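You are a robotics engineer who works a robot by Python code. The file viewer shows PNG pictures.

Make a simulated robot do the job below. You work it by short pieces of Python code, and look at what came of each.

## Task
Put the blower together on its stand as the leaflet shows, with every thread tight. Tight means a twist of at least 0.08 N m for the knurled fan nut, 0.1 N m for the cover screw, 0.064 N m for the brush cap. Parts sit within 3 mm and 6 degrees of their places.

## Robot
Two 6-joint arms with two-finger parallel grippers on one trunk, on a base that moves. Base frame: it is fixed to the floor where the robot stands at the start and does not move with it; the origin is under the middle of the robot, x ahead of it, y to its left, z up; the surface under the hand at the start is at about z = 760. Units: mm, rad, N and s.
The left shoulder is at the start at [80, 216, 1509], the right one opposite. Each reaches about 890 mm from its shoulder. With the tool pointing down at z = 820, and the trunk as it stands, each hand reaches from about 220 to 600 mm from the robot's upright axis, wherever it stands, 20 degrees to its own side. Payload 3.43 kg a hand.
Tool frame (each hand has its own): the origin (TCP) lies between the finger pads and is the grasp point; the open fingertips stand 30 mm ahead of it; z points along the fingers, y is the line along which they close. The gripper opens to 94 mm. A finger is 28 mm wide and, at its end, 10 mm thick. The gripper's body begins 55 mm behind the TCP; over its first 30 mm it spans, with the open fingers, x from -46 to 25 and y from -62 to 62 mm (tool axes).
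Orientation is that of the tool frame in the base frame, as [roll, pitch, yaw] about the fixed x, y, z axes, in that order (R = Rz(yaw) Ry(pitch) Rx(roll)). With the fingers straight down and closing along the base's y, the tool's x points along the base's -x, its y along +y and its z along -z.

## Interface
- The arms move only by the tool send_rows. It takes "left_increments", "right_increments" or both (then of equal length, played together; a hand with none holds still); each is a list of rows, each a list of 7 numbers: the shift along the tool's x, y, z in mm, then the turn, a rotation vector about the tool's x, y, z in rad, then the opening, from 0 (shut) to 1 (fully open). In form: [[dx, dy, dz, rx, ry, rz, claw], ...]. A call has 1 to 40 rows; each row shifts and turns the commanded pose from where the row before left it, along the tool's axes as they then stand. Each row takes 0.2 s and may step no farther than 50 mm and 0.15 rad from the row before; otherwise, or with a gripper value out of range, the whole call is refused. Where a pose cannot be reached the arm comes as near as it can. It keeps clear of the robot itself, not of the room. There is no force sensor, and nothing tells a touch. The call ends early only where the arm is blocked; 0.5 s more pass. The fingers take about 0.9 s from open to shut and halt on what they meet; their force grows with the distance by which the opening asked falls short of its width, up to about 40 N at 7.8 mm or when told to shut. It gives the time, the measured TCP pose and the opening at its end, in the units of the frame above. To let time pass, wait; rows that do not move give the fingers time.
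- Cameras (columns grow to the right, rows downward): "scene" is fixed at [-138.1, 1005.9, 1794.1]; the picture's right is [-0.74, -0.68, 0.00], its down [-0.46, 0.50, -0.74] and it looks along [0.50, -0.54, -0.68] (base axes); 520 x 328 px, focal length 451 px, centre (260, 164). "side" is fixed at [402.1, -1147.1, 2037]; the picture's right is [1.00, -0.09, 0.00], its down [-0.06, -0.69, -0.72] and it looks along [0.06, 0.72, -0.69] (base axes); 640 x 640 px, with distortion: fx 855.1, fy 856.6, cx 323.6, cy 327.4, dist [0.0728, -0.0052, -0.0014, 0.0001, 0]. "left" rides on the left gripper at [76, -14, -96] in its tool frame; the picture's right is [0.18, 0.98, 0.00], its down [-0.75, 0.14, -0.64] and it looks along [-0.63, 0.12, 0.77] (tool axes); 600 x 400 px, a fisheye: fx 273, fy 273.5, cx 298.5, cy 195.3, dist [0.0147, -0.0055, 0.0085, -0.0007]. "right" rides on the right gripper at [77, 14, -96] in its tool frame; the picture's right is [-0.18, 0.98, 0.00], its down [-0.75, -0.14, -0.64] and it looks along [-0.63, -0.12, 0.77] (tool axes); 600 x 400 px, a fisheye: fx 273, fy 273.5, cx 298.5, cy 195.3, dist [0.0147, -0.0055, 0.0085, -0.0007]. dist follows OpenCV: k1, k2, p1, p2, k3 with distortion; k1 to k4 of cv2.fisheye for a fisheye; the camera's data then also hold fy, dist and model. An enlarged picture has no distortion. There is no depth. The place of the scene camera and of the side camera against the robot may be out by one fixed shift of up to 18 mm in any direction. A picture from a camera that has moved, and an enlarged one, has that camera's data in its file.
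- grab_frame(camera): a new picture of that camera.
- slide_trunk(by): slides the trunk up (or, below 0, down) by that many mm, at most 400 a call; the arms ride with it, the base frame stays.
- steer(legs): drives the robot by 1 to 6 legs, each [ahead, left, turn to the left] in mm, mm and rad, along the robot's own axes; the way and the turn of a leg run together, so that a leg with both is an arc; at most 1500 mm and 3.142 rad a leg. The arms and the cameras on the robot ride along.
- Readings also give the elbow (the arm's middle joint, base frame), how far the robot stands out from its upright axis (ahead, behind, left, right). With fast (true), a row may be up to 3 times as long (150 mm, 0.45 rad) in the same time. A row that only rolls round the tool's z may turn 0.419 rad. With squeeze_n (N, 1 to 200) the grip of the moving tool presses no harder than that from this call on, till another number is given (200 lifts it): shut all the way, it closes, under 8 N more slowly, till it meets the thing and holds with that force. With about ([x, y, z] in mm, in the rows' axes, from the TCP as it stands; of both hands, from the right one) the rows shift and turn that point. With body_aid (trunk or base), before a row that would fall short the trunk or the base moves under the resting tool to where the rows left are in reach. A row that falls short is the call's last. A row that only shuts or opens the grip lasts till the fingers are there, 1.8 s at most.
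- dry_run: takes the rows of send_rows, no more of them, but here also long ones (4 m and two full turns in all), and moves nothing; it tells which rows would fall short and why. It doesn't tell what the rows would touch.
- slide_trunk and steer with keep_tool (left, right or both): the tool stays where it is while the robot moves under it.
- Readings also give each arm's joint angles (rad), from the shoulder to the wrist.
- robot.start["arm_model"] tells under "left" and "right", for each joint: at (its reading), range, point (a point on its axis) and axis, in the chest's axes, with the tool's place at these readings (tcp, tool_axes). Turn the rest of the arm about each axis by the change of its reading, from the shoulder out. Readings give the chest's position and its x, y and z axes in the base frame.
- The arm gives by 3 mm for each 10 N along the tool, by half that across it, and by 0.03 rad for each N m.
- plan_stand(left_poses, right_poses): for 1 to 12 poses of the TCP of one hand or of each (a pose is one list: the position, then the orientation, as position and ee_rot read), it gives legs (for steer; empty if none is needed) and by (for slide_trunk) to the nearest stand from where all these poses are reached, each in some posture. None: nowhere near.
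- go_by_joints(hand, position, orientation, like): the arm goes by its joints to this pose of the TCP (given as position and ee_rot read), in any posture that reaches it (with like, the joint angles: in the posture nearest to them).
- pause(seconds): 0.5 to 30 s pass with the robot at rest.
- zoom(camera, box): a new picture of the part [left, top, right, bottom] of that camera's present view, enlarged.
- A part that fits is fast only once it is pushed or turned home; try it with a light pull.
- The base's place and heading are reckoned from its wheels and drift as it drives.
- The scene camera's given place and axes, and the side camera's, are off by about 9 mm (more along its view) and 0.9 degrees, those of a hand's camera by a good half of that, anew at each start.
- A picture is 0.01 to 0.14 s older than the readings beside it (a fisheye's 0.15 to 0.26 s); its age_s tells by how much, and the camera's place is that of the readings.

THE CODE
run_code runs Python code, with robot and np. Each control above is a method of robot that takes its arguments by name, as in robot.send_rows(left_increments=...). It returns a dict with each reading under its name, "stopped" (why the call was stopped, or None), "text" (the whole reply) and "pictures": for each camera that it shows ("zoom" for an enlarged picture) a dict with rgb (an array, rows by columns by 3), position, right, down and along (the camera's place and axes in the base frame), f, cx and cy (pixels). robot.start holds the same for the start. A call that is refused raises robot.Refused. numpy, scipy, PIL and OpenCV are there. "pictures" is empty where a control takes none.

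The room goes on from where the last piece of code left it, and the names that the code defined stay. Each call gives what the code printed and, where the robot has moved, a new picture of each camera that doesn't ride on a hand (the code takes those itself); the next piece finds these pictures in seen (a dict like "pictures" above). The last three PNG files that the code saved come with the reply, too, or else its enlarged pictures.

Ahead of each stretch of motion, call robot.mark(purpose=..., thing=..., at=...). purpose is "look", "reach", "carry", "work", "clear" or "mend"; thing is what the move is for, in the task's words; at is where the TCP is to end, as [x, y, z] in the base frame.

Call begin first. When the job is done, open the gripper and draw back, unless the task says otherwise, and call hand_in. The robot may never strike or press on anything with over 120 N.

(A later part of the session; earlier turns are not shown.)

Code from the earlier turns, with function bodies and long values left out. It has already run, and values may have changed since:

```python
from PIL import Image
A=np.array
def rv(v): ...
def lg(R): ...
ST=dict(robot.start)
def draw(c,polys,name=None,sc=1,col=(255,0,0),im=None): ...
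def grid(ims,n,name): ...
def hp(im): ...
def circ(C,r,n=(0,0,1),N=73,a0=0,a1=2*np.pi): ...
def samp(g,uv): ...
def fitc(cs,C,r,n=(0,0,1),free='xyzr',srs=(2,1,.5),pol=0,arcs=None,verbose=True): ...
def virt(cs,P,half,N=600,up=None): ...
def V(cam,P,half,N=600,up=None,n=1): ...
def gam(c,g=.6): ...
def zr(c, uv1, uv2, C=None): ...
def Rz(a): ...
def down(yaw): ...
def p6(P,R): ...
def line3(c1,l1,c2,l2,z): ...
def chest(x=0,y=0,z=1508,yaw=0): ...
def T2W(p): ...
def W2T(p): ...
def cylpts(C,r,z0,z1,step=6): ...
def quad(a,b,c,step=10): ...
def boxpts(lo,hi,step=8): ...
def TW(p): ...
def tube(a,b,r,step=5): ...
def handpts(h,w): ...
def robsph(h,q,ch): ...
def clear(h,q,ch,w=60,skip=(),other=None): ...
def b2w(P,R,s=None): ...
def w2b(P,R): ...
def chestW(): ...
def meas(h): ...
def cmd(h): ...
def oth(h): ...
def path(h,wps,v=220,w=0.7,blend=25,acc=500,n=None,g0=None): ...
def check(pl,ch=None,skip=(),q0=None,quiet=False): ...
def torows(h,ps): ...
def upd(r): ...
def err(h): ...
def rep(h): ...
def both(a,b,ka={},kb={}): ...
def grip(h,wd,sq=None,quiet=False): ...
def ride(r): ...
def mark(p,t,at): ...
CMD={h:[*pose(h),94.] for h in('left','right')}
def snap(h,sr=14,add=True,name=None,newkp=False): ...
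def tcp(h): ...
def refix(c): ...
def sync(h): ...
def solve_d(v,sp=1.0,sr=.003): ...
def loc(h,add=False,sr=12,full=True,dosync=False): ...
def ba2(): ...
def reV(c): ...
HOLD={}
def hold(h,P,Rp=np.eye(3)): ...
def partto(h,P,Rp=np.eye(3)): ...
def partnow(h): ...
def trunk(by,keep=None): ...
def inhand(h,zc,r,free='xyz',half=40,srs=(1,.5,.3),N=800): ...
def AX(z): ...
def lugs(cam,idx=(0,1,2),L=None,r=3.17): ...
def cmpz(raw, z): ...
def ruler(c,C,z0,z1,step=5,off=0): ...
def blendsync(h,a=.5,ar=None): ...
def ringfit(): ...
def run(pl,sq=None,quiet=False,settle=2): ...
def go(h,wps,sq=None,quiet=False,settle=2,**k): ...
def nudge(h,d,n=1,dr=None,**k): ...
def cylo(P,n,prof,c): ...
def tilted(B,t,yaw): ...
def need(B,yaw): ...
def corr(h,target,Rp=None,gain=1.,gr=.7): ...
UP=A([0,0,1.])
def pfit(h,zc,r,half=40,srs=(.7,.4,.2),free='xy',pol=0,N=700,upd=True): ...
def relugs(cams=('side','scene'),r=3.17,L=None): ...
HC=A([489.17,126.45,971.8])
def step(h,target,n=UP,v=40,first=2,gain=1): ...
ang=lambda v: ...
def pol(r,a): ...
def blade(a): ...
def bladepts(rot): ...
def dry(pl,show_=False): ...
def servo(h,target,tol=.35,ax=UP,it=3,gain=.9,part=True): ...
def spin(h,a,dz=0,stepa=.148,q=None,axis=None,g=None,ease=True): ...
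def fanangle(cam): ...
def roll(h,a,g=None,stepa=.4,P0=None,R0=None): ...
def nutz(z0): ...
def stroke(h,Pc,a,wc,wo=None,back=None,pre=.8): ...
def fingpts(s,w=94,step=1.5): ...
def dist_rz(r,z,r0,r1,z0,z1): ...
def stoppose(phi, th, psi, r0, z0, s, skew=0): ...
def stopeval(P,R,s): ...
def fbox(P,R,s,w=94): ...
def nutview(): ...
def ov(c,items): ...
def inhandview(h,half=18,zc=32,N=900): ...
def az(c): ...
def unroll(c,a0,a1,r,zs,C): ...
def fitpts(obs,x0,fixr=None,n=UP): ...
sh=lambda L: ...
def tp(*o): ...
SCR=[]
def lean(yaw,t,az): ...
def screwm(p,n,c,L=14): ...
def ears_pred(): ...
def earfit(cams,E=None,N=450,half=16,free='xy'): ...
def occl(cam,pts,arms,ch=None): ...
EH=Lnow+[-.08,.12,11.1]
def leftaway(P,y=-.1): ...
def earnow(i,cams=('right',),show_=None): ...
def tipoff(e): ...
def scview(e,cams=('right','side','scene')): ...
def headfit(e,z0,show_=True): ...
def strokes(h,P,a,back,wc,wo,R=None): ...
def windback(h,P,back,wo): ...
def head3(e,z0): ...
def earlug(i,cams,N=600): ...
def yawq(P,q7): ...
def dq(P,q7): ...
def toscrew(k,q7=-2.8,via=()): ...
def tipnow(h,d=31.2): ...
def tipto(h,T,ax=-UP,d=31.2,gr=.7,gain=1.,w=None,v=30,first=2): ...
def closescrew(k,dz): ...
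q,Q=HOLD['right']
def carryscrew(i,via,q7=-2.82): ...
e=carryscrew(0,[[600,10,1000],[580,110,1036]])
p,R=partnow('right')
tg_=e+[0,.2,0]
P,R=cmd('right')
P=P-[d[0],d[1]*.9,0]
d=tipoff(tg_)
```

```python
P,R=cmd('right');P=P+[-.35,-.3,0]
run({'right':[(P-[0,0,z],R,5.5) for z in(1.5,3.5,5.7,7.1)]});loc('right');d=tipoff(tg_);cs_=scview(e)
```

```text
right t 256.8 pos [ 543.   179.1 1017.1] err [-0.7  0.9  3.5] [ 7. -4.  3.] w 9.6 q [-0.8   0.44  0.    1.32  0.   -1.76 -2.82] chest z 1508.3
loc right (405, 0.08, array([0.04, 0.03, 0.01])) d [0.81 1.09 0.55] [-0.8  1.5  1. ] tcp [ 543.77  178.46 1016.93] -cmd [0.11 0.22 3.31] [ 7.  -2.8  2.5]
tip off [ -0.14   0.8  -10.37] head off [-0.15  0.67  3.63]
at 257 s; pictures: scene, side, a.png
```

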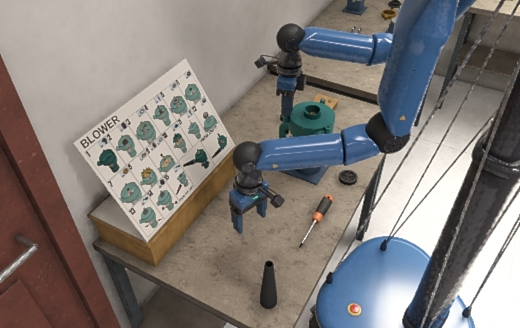

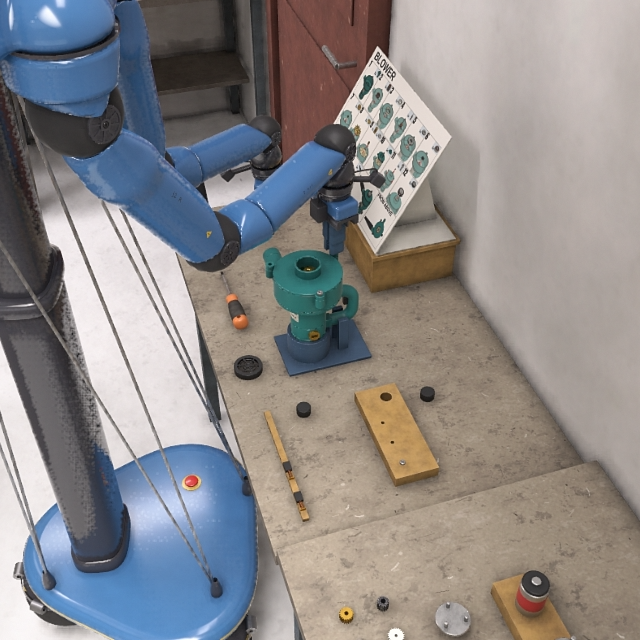

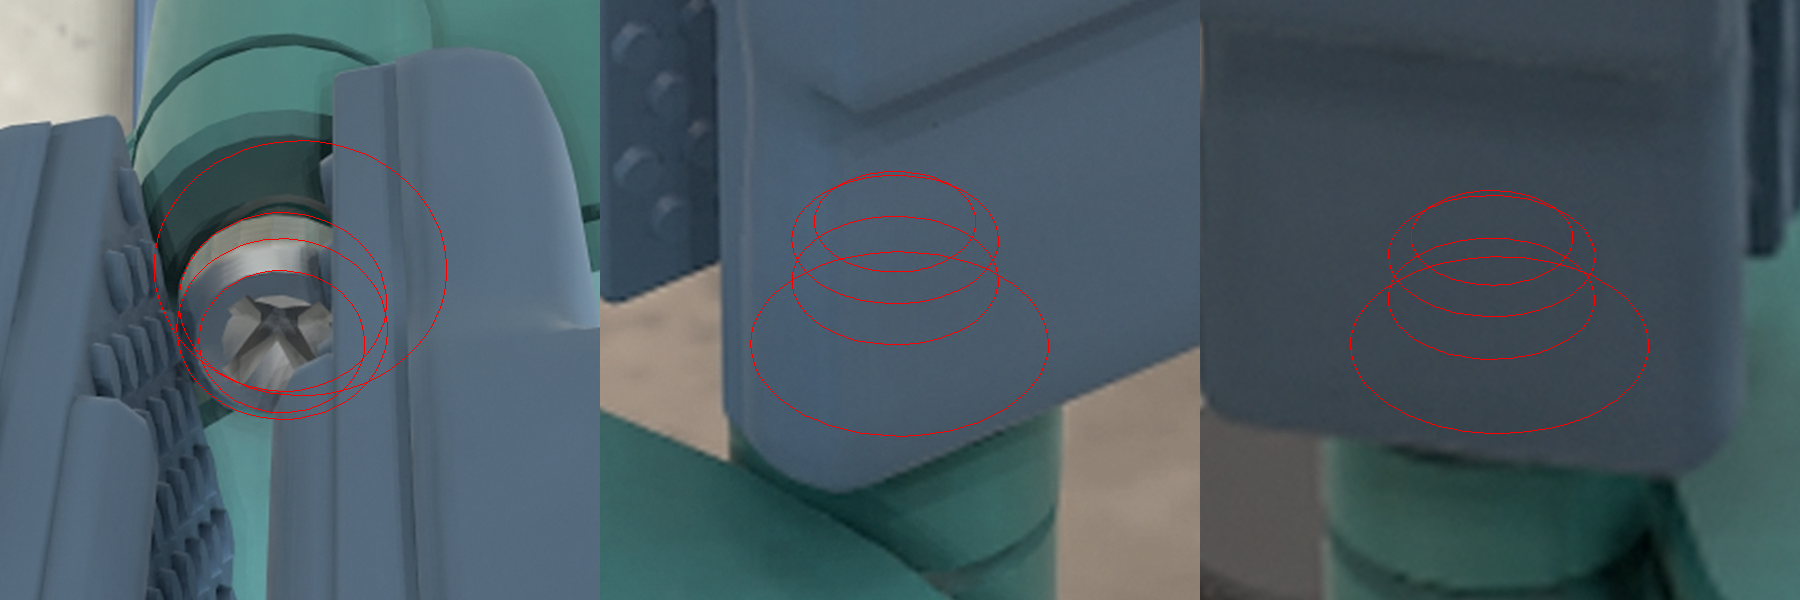

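```python
mark('work','cover screw',cmd('right')[0])
P,R=cmd('right');Ps=P+[0,-.3,-.5];print(Ps)
pl={'right':[(Ps,R,5.5)]+roll('right',5.68,P0=Ps,R0=R)};check(pl)
run(pl);loc('right');d=tipoff(e)
cs_=[headfit(e,d[2]+14)]+[V(c,e+[0,0,3],16,600,up=[0,0,1]) for c in('side','scene')];grid(cs_,3,'a.png')
```

```text
[ 543.663  177.943 1013.121]
right rows 17 ikerr (0.0, 16) margin (0.14, 6) dq 0.38 q [-0.8   0.45  0.    1.3  -0.   -1.75  2.86] {'housing': (1, 0)}
right t 260.7 pos [ 544.9  177.4 1016.6] err [ 1.2 -0.5  3.5] [ 9. -4. -4.] w 9.6 q [-0.8   0.44  0.    1.32  0.   -1.76  2.86] chest z 1508.3
loc right (341, 0.08, array([0.04, 0.05, 0.01])) d [0.38 0.53 0.24] [-1.  -0.7 16.6] tcp [ 543.9   178.19 1015.88] -cmd [0.24 0.25 2.76] [ 8.2 -2.7 12.8]
tip off [ -0.19   1.   -11.42] head off [-0.17  0.9   2.58]
ear moved [-0.09  0.93  0.  ] gap 3.22 side [-0.18  0.32  0.  ] head in tool [ 0.75 -0.12 30.75]
at 261 s; pictures: scene, side, a.png
```

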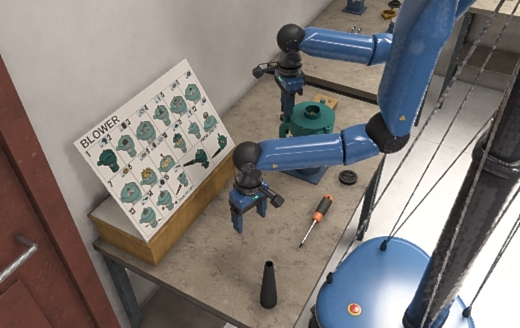

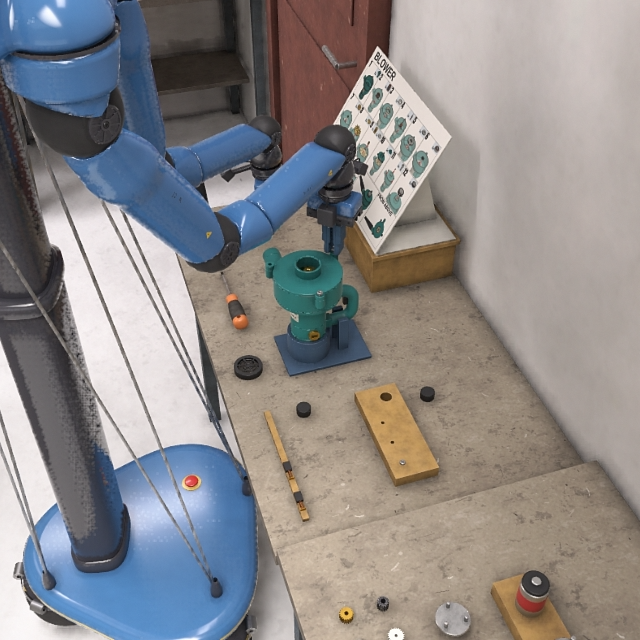

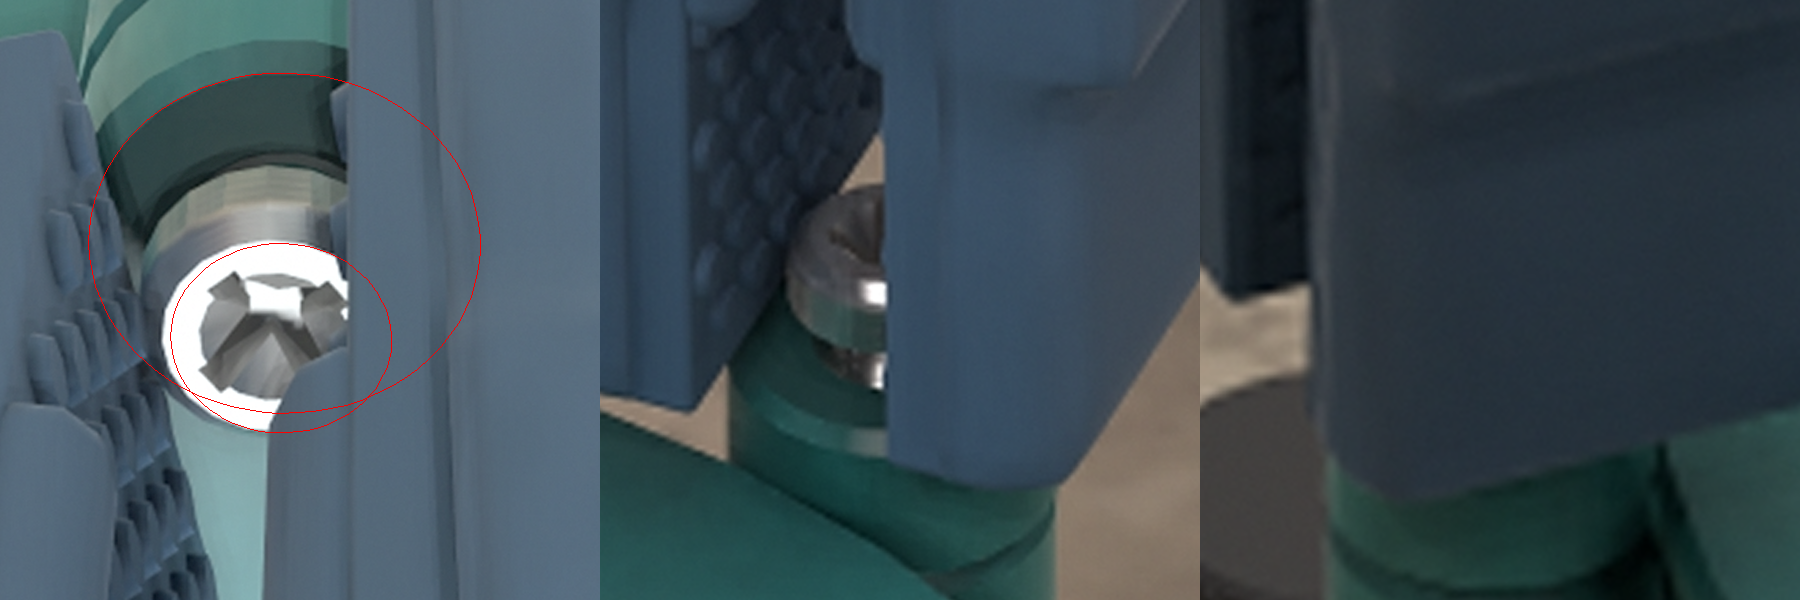

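```python
Ps=cmd('right')[0]+[0,0,-.9];print(Ps)
for k in range(2):
    run({'right':strokes('right',Ps,5.68,5.68,5.5,16)},settle=3);loc('right');print('tips',(tipnow('right')-e).round(2))
    cs_=[headfit(e,2.75-.9*(k+1))]+[V(c,e+[0,0,3],16,600,up=[0,0,1]) for c in('side','scene')]
grid(cs_,3,'a.png')
```

```text
[ 543.663  177.943 1012.221]
right t 270.2 pos [ 544.8  178.8 1013.2] err [1.1 0.9 1. ] [-1.  3.  1.] w 9.7 q [-0.8   0.45  0.    1.31  0.   -1.76  2.86] chest z 1507.1
loc right (395, 0.09, array([0.04, 0.03, 0.01])) d [1.3  1.01 0.81] [ 1.  -0.4 -0.8] tcp [ 543.76  178.74 1012.76] -cmd [0.1  0.8  0.54] [0.2 3.6 0.7]
tips [-0.84  0.83 -0.36]
ear moved [ 0.14 -0.13  0.  ] gap 1.65 side [ 0.23 -0.08  0.  ] head in tool [-0.37  1.55 29.18]
right t 280.0 pos [ 543.1  178.8 1014.5] err [-0.6  0.9  2.3] [ 1. -1.  3.] w 9.3 q [-0.8   0.44  0.    1.32 -0.   -1.76  2.86] chest z 1507.2
loc right (414, 0.09, array([0.04, 0.03, 0.01])) d [-0.36  2.04  0.37] [-1.   1.1 -0.1] tcp [ 543.78  178.64 1014.96] -cmd [0.12 0.7  2.74] [ 2.5 -1.1  2.6]
tips [-0.68  0.79  1.84]
ear moved [ 1.05 -0.64  0.  ] gap 1.33 side [-0.18  0.02  0.  ] head in tool [-0.55  2.02 31.71]
at 280 s; pictures: scene, side, a.png
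```

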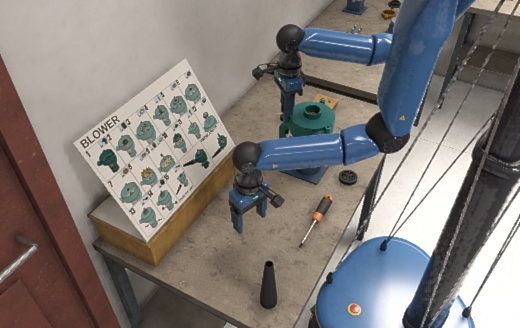

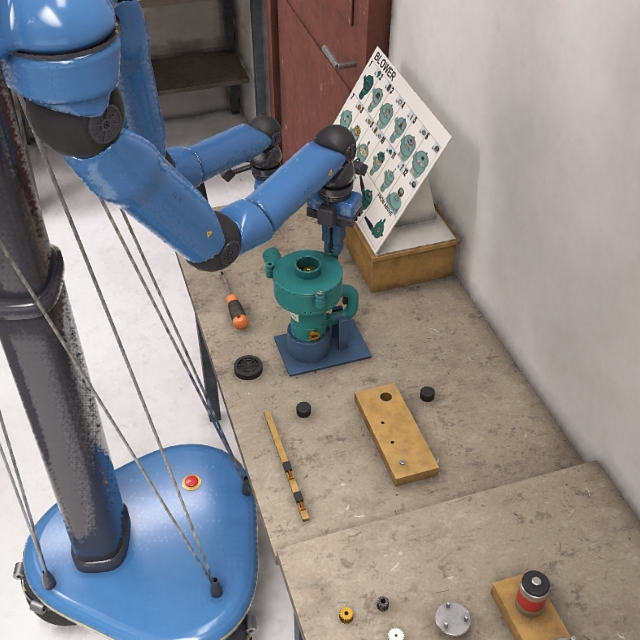

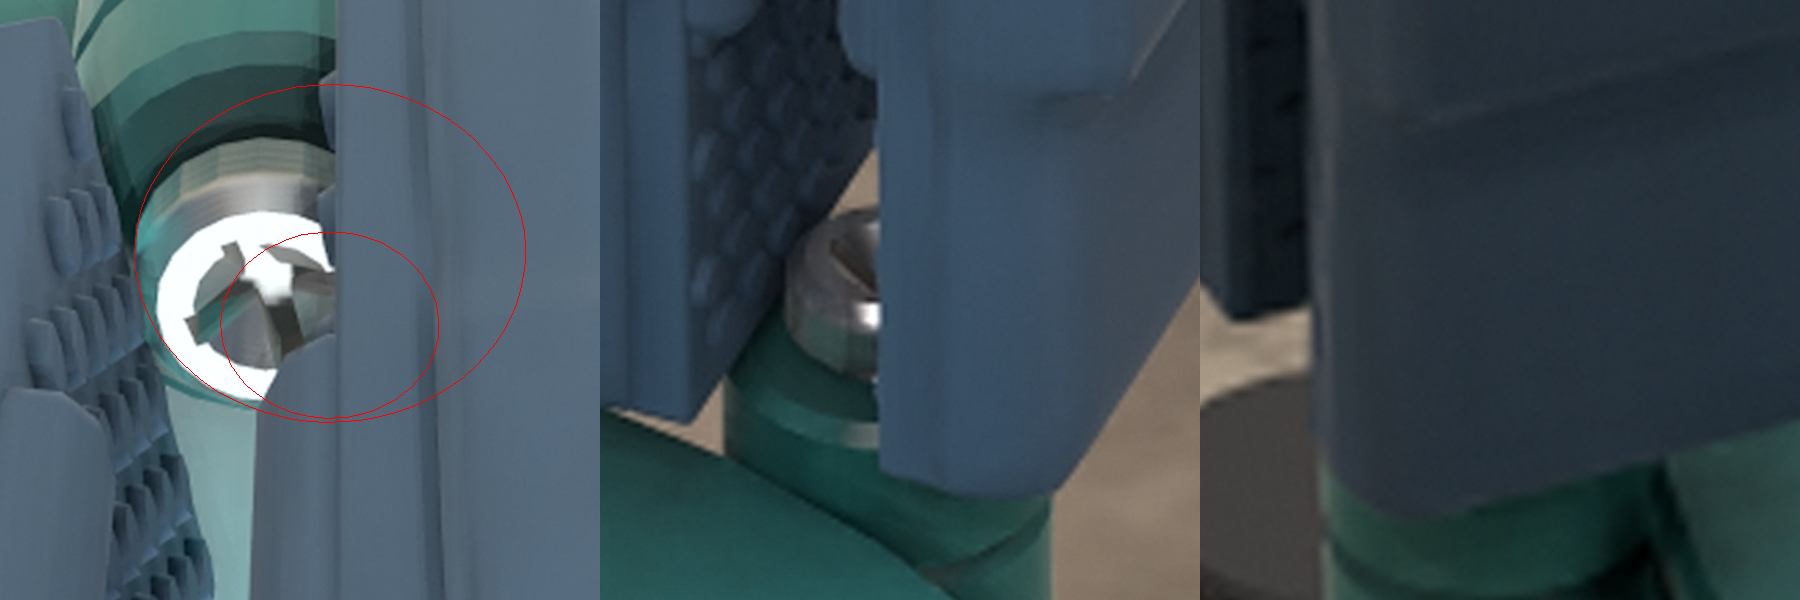

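```python
run({'right':windback('right',Ps,5.68,16)},settle=3);loc('right')
EH[0]=e=e+[-.4,.9,0]
e2,gap=head3(e,.9);im0=Image.open('a.png').copy()
ims=earlug(2,('scene',))+earlug(2,('side',))+earlug(1,('side',))
o=Image.new('RGB',(1800,1200));o.paste(im0,(0,0))
for i,m in enumerate(ims): o.paste(m,(600*i,600))
o.save('a.png')
```

```text
right t 284.8 pos [ 544.5  178.2 1014.6] err [0.8 0.3 2.4] [ 1. -0. -2.] w 16.2 q [-0.8   0.45  0.    1.31 -0.   -1.76 -2.82] chest z 1507.2
loc right (402, 0.08, array([0.04, 0.03, 0.01])) d [ 1.25 -0.16 -0.34] [-0.9  0.5  2.6] tcp [ 544.57  178.31 1015.37] -cmd [0.9  0.37 3.15] [ 1.2 -1.   0.6]
ear moved [0.25 0.51 0.  ] gap 1.48 tcp-ear [ 0.15 -0.96  2.25]
2 ('scene',) ear-Lnow [-0.12  0.05]
2 ('side',) ear-Lnow [-0.04 -0.31]
1 ('side',) ear-Lnow [ 0.34 -0.49]
at 285 s; pictures: scene, side, a.png
```

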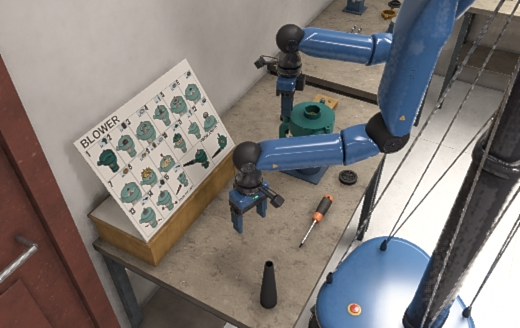

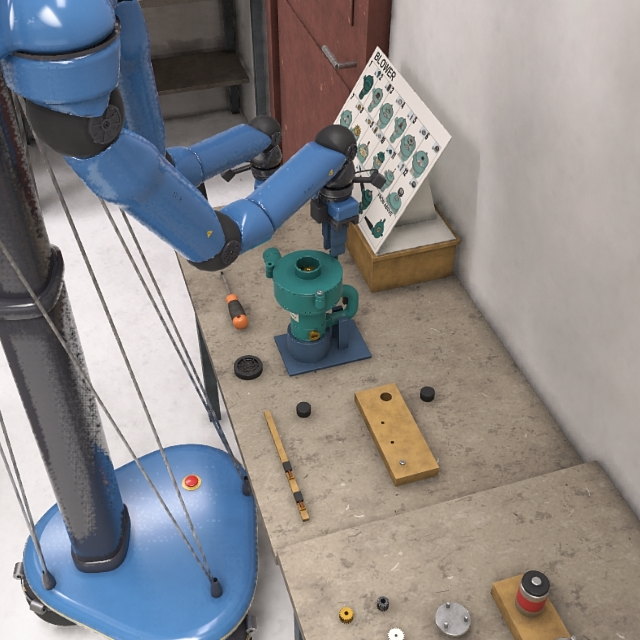

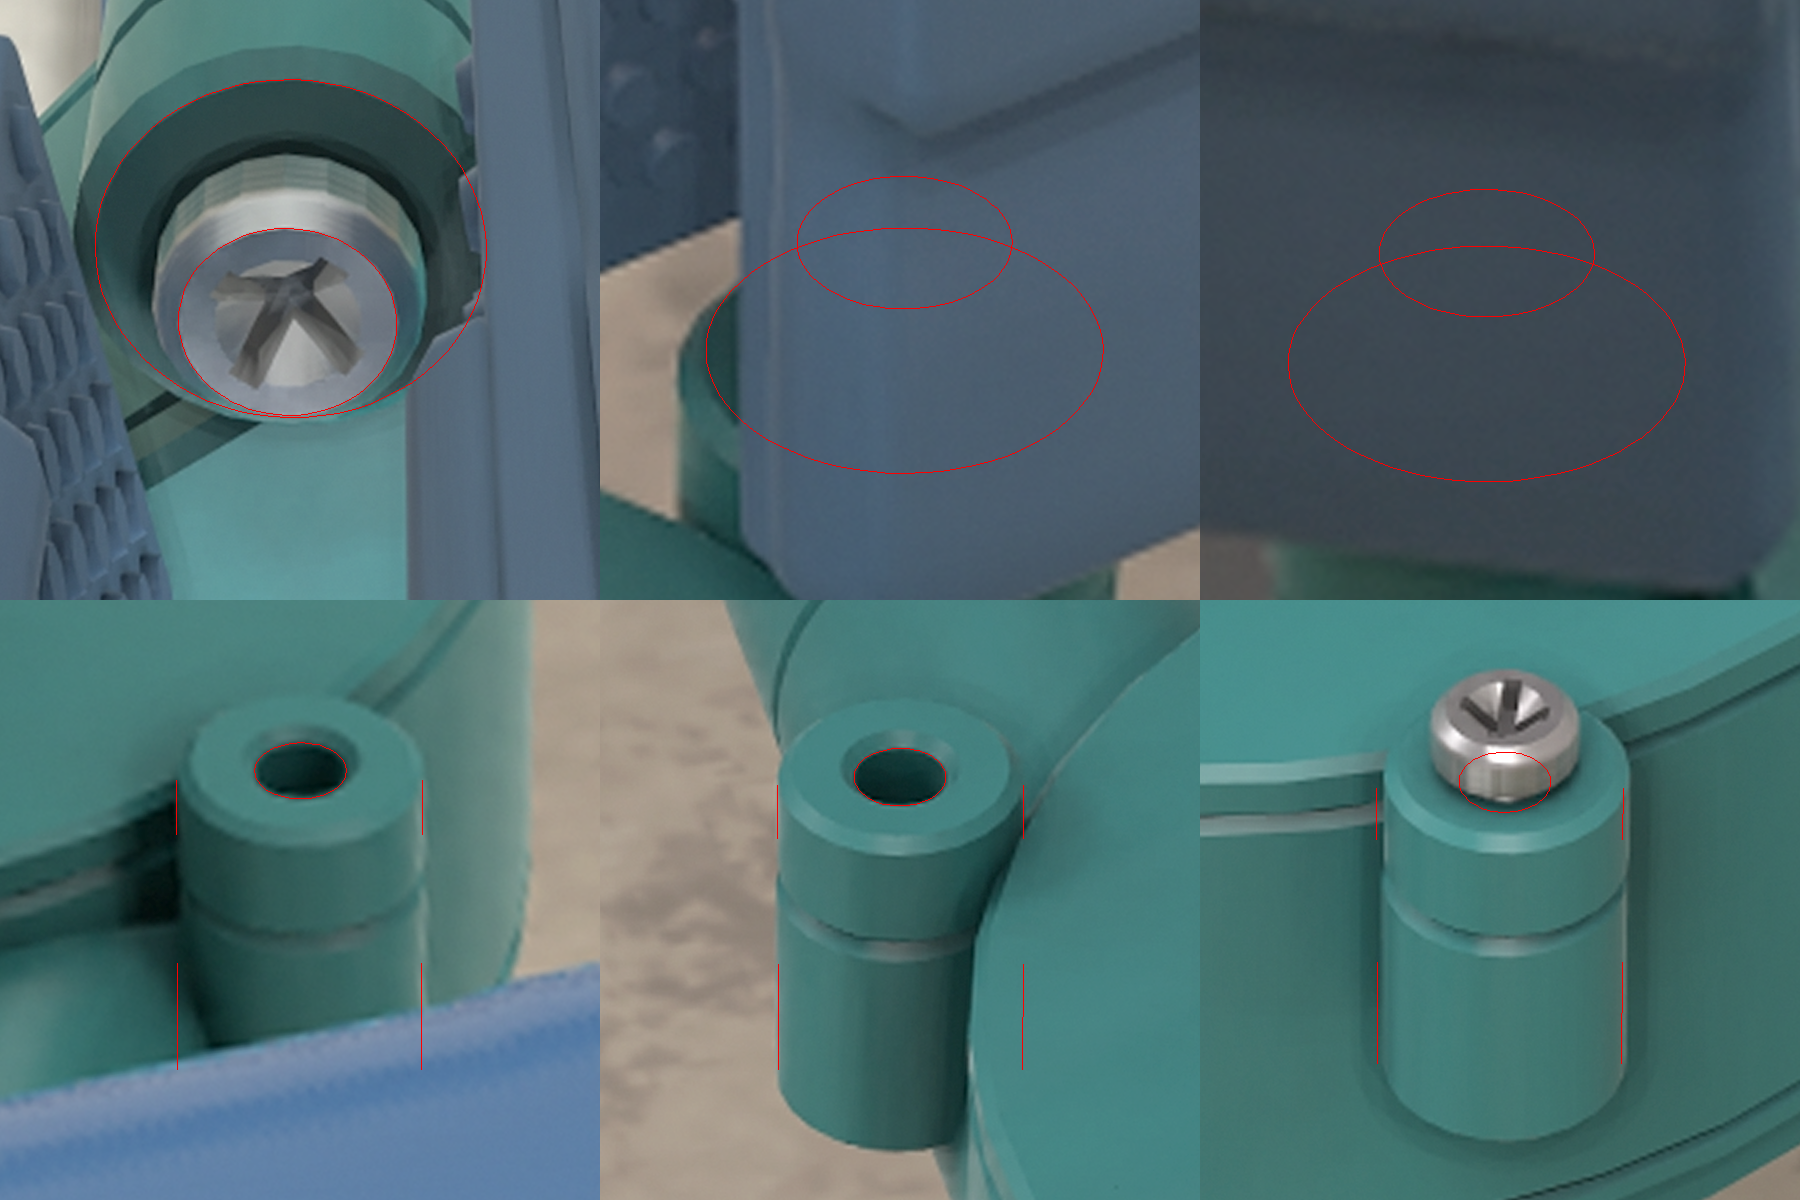

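```python
EH[0]=e=e2
def seat_tips(e,dz,gain=.8,w=16):
    d=e+[0,0,dz]-tipnow('right');P,R=cmd('right');P=P+[d[0]*gain,d[1]*gain,d[2]];return P,R
Ps,R=seat_tips(e,.7);print(Ps)
run({'right':[(Ps,R,16),(Ps,R,16)]+strokes('right',Ps,5.68,0,4.5,16)},settle=3);loc('right');print('tips',(tipnow('right')-e).round(2))
cs_=[headfit(e,.5)]+[V(c,e+[0,0,3],16,600,up=[0,0,1]) for c in('side','scene')];grid(cs_,3,'a.png')
```

```text
[ 543.46   178.727 1010.672]
right t 289.7 pos [ 545.3  177.9 1013.5] err [ 1.8 -0.8  2.8] [ 3.  2. -2.] w 10.1 q [-0.8   0.44  0.    1.31  0.   -1.75  2.86] chest z 1507.2
loc right (405, 0.09, array([0.04, 0.03, 0.01])) d [1.64 2.34 0.41] [-0.9 -0.4 -1.4] tcp [ 543.99  178.86 1012.74] -cmd [0.53 0.13 2.07] [ 2.4  2.2 -3.8]
tips [-0.42 -0.4  -0.38]
ear moved [-0.09  0.23  0.  ] gap 0.6 side [-0.05  0.05  0.  ] head in tool [ 0.73 -0.06 30.22]
at 290 s; pictures: scene, side, a.png
```

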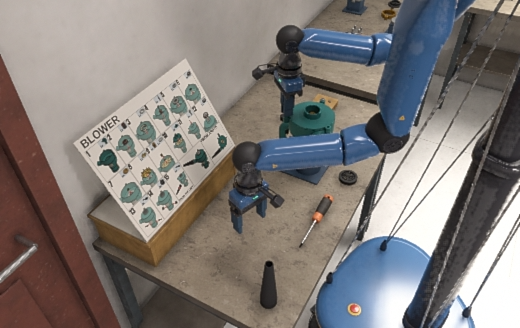

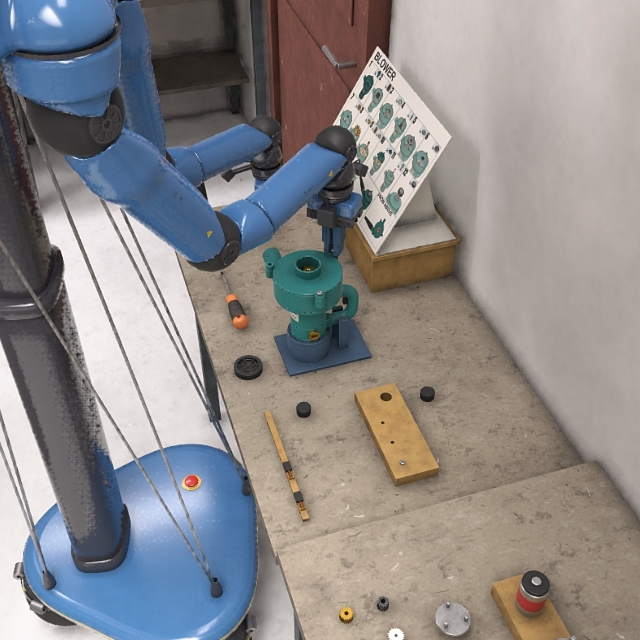

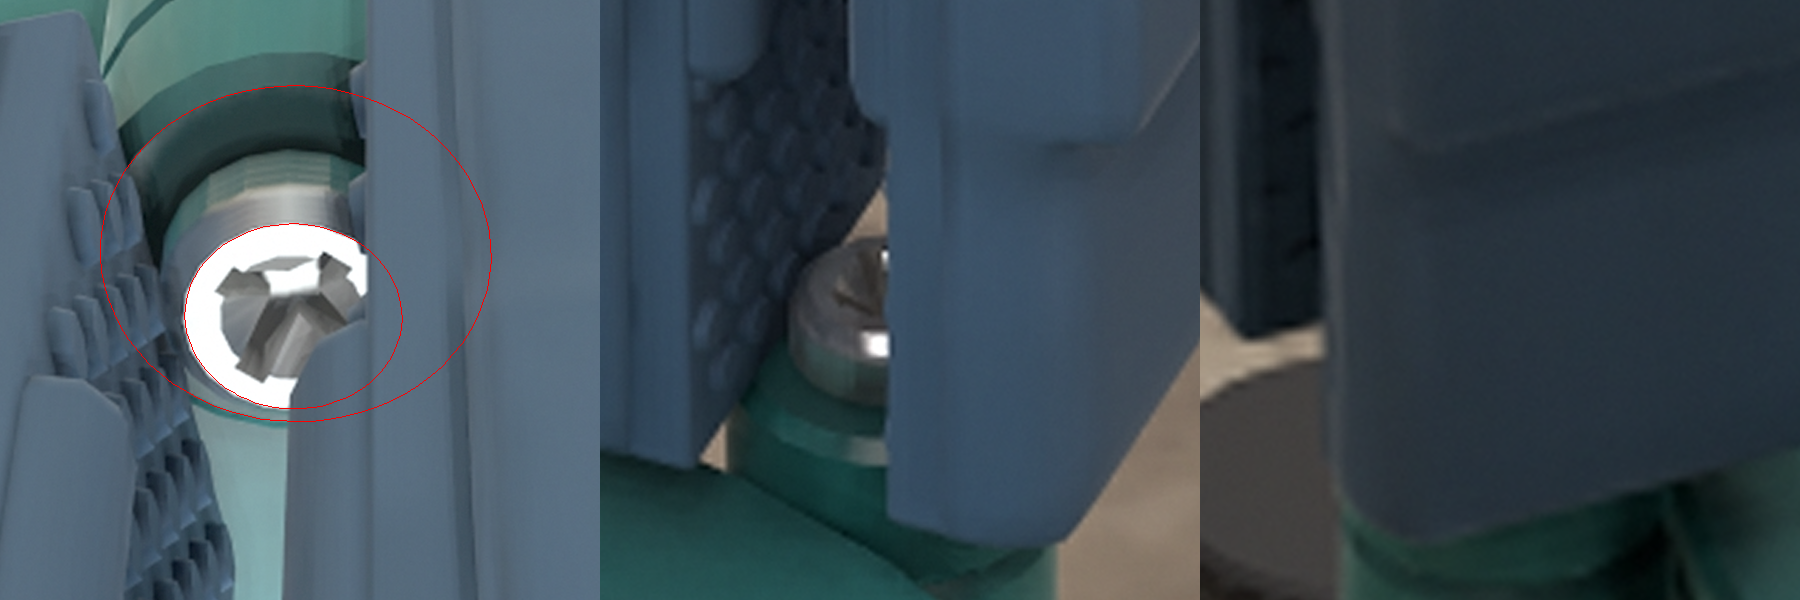

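```python
Ps=Ps+[.2,.3,.4]
run({'right':windback('right',Ps,5.0,16)},settle=3);loc('right');e2,gap=head3(e,.6);imA=Image.open('a.png').crop((0,0,600,600)).copy()
free_=lg(tcp('right')[1]@cmd('right')[1].T)
Ps,R=seat_tips(e2,.3);print(Ps)
run({'right':[(Ps,R,16)]+strokes('right',Ps,4.9,0,4.5,16)},settle=4);loc('right');print('tips',(tipnow('right')-e).round(2))
cs_=[imA,headfit(e,0)]+[V(c,e+[0,0,3],16,600,up=[0,0,1]) for c in('side',)];grid(cs_,3,'a.png')
```

```text
right t 294.6 pos [ 544.9  178.3 1013.6] err [ 1.2 -0.7  2.5] [-0.  1. -4.] w 15.9 q [-0.81  0.45  0.    1.31 -0.   -1.75 -2.14] chest z 1507.2
loc right (243, 0.11, array([0.06, 0.03, 0.02])) d [ 1.81 -0.9   0.1 ] [ 1.1 -0.7  2.4] tcp [ 543.39  178.5  1013.4 ] -cmd [-0.27 -0.53  2.32] [ 0.1  0.1 -2.4]
ear moved [0.02 0.33 0.  ] gap 1.7 tcp-ear [-1.06 -1.09  0.28]
[ 544.448  179.947 1011.095]
right t 299.1 pos [ 544.2  180.7 1011.9] err [-0.3  0.7  0.8] [-0.  3. -3.] w 9.3 q [-0.81  0.45  0.    1.3  -0.   -1.75  2.76] chest z 1507.2
loc right (401, 0.08, array([0.04, 0.03, 0.01])) d [ 1.73  0.06 -0.26] [ 0.5 -0.3  0.5] tcp [ 544.65  180.68 1012.67] -cmd [0.2  0.74 1.57] [ 1.1  0.6 -2.2]
tips [ 0.28  1.39 -0.45]
ear moved [0.06 0.46 0.  ] gap 0.56 side [-0.12  0.15  0.  ] head in tool [-0.85 -0.03 30.19]
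at 299 s; pictures: scene, side, a.png
```

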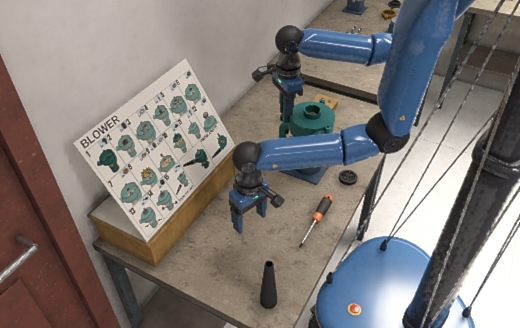

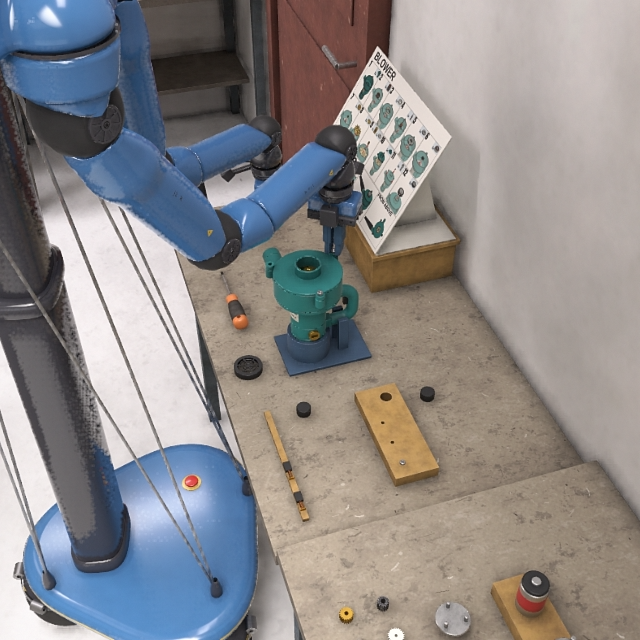

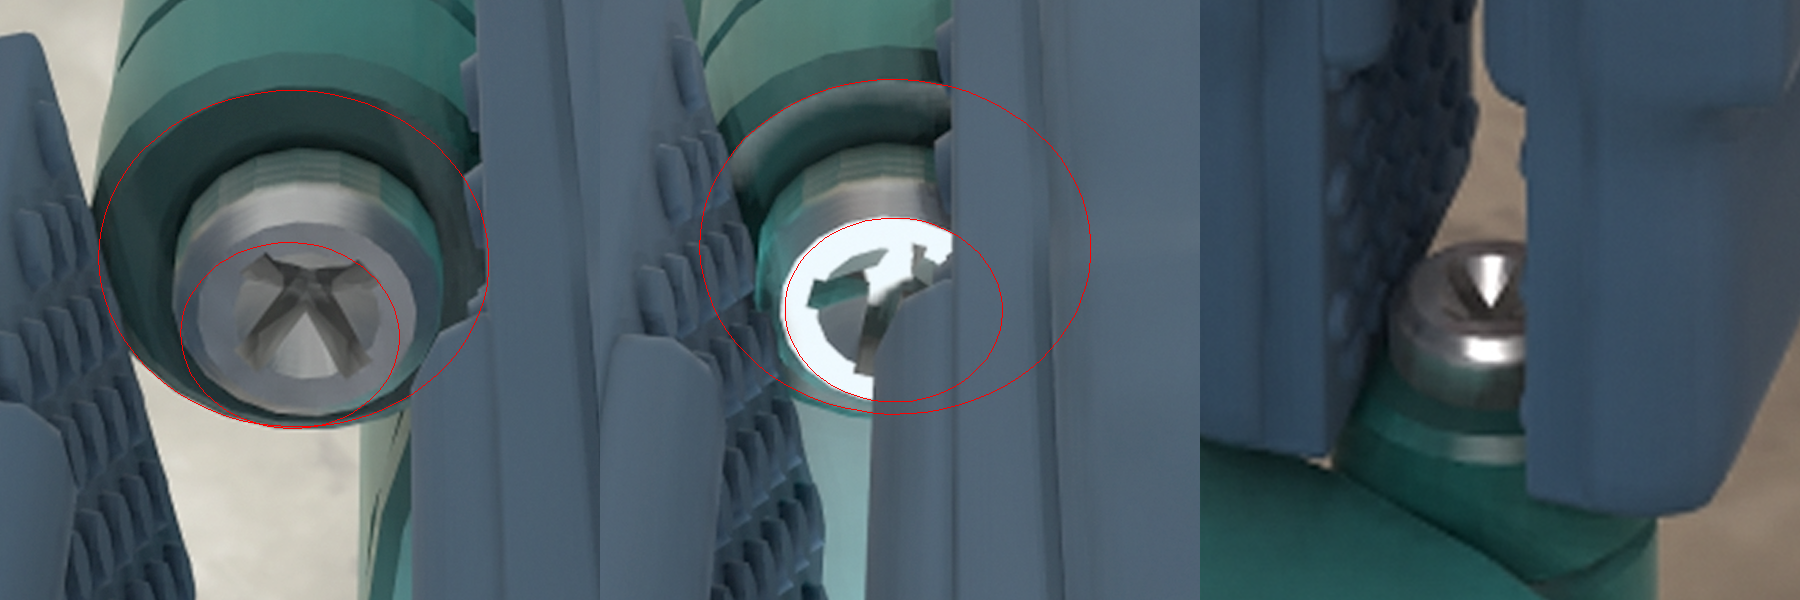

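```python
def release(h,w):
    loc(h);p0,r0=tcp(h);grip(h,w,quiet=True);loc(h);p,r=tcp(h);d=r.T@lg(r@r0.T);print('spring back',(p-p0).round(2),'tool axes mrad',(d*1e3).round(2),'-> N m about the tool axis',round(d[2]/.03,3))
release('right',18)
cs_=[V(c,e+[0,0,2],12,600,up=None if c=='right' else [0,0,1]) for c in('right','side','scene')]
oe=fitc(cs_[:2],e,7.95,free='xy',srs=(1,.5,.25));oh=fitc(cs_[:2],oe[0]+[0,0,4.3],4.3,free='xyz',srs=(.6,.3,.2));print(oh[0]-oe[0])
grid([draw(gam(c,.8),[circ(*oe),circ(*oh),circ(oh[0]-[0,0,4],5.5)]) for c in cs_],3,'a.png')
```

```text
loc right (393, 0.08, array([0.04, 0.03, 0.01])) d [ 1.71  0.06 -0.27] [ 0.6 -0.3  0.5] tcp [ 544.63  180.68 1012.66] -cmd [0.18 0.74 1.56] [ 1.1  0.5 -2.2]
loc right (399, 0.08, array([0.04, 0.03, 0.01])) d [ 0.96 -0.22  0.27] [-1.4 -0.9  0.9] tcp [ 543.9   179.97 1012.22] -cmd [-0.55  0.02  1.12] [ 0.9  1.  -1.4]
spring back [-0.73 -0.72 -0.44] tool axes mrad [ 0.34 -0.32 -0.81] -> N m about the tool axis -0.027
C [544.25 179.39 981.92] r 7.95 tilt  res 0.089 inl 106 / 242
C [543.97 179.38 985.59] r 4.3 tilt  res 0.038 inl 228 / 242
[-0.28  -0.003  3.669]
at 300 s; pictures: scene, side, a.png
```

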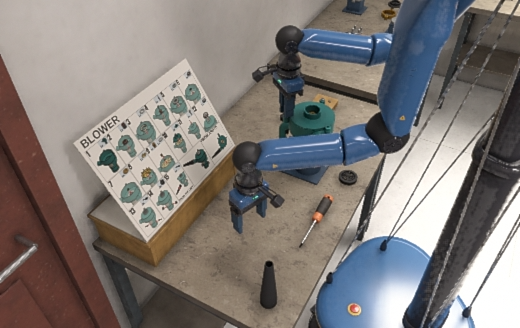

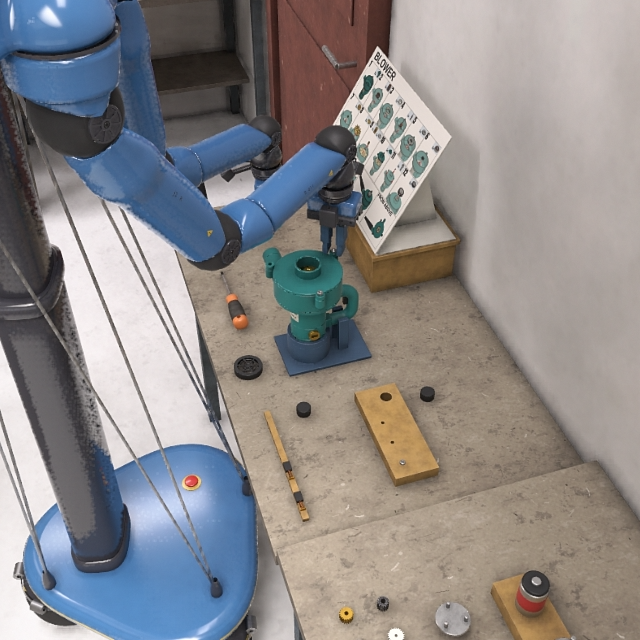

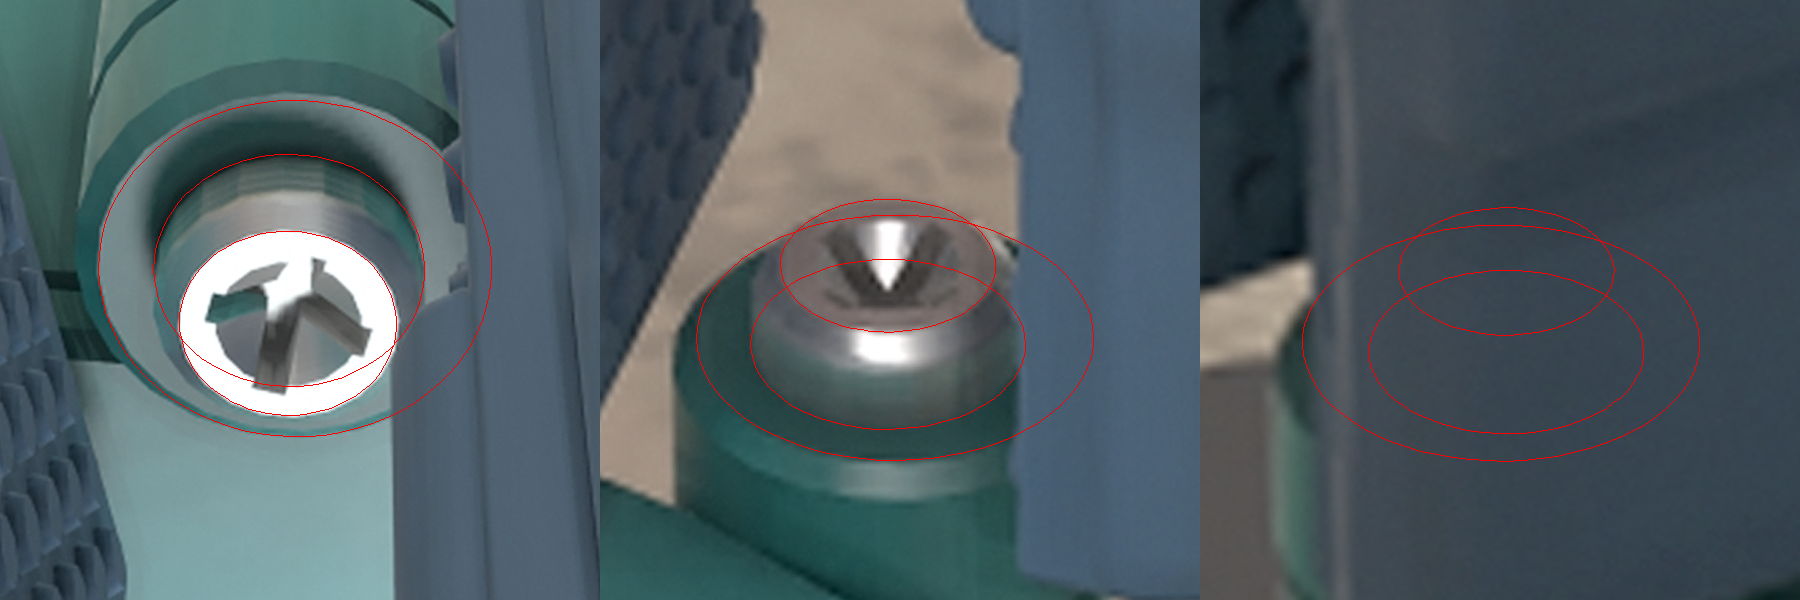

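```python
EH[0]=oe[0]*[1,1,0]+[0,0,981.8]
def toscrew2(k,q7,via):
    P,R=cmd('right');S=SCR[k];q0=ST['right_joint angles'][6]
    mark('reach','cover screw',[S[0],S[1],814])
    pts=[P+[0,0,20]]+[A(v,float) for v in via]+[A([S[0],S[1],850]),A([S[0],S[1],821])]
    L=np.r_[0,np.cumsum([np.linalg.norm(b-a) for a,b in zip(pts[:-2],pts[1:-1])])];f=np.r_[L/L[-1],1]
    wp=[(p,dq(p,q0+(q7-q0)*t) if t>0 else None,18) for p,t in zip(pts,f)]
    pl={'right':path('right',wp,v=200,blend=10)};print([(p-P).round(0).tolist() for p,r,g in pl['right'][:3]])
    check(pl);run(pl);loc('right')
    c=V('right',S+[0,0,2],14,600);o=fitc([c],S+[0,0,4],4.3,free='xy',srs=(.7,.4,.2));print('screw',(o[0]-S).round(2));SCR[k][:2]=(o[0][:2]+S[:2])/2
    return draw(c,[circ(*o)])
im=toscrew2(2,.5,[[585,90,1030],[615,-40,975]])
sd=[V(c,[326,258,774],130,800,up=[0,0,1],n=2) for c in('side','scene')]
grid(sd,2,'a.png')
```

```text
[[0.0, 0.0, 9.0], [7.0, -15.0, 20.0], [23.0, -50.0, 19.0]]
right rows 15 ikerr (0.0, 14) margin (0.16, 5) dq 0.2 q [ 0.02  0.39  0.    0.77  0.   -1.16  0.5 ] {'housing': (8, 0), 'block': (9, 14), 'table': (31, 14)}
right t 303.8 pos [ 639.1 -194.2  823.3] err [-0.3  2.9  2.3] [ 1.  1. -2.] w 17.6 q [ 0.02  0.38  0.    0.79  0.   -1.18  0.51] chest z 1508.6
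loc right (139, 0.14, array([0.03, 0.04, 0.03])) d [-0.42  1.04 -0.8 ] [-2.3  3.2  0.7] tcp [ 638.69 -194.41  823.06] -cmd [-0.69  2.73  2.06] [ 0.4  3.3 -1. ]
C [ 639.41 -197.08  787.  ] r 4.3 tilt  res 0.024 inl 120 / 121
screw [0.02 0.06 4.  ]
at 304 s; pictures: scene, side, a.png
```

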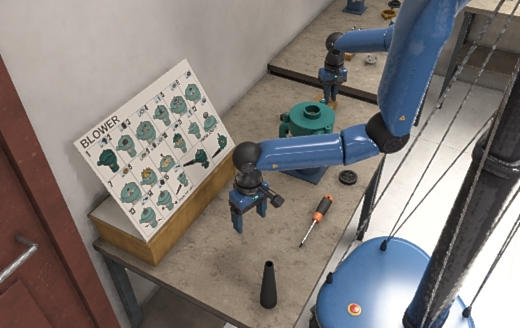

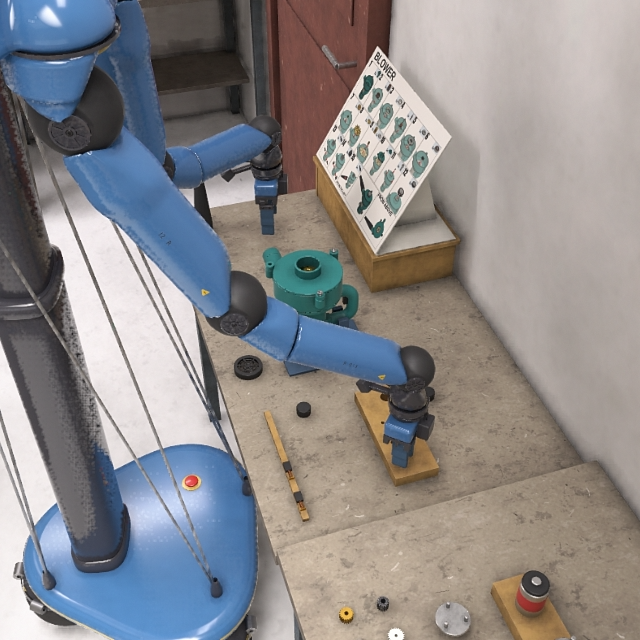

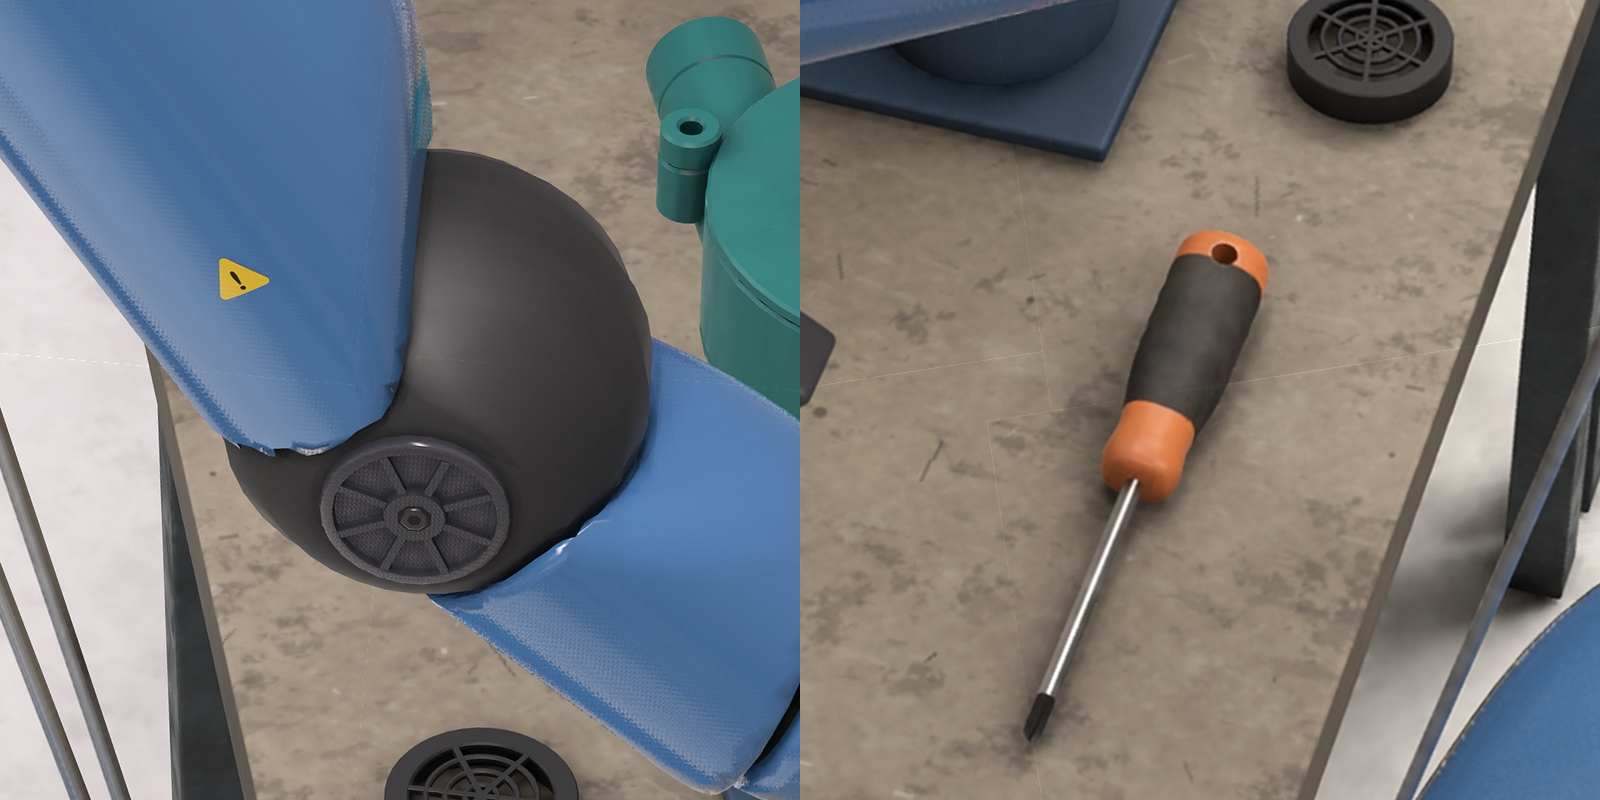

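```python
S=SCR[2];run({'right':tipto('right',S+[0,0,.3],gain=.7,w=17)});loc('right');print('tip-screw',(tipnow('right')-S).round(2))
Image.fromarray(V('right',S,14,400)['rgb']).save('a.png')
```

```text
right t 304.7 pos [ 639.7 -197.5  814.8] err [-0.2  1.5  2.4] [ 1.  2. -2.] w 17.6 q [ 0.02  0.41  0.    0.71  0.   -1.12  0.5 ] chest z 1508.6
loc right (145, 0.12, array([0.03, 0.04, 0.03])) d [-0.03  0.53 -0.33] [ 0.7  1.1 -0.2] tcp [ 640.44 -197.25  814.18] -cmd [0.54 1.78 1.74] [ 0.7  3.5 -2.5]
tip-screw [ 1.01 -0.13 -0.02]
at 305 s; pictures: scene, side, a.png
```

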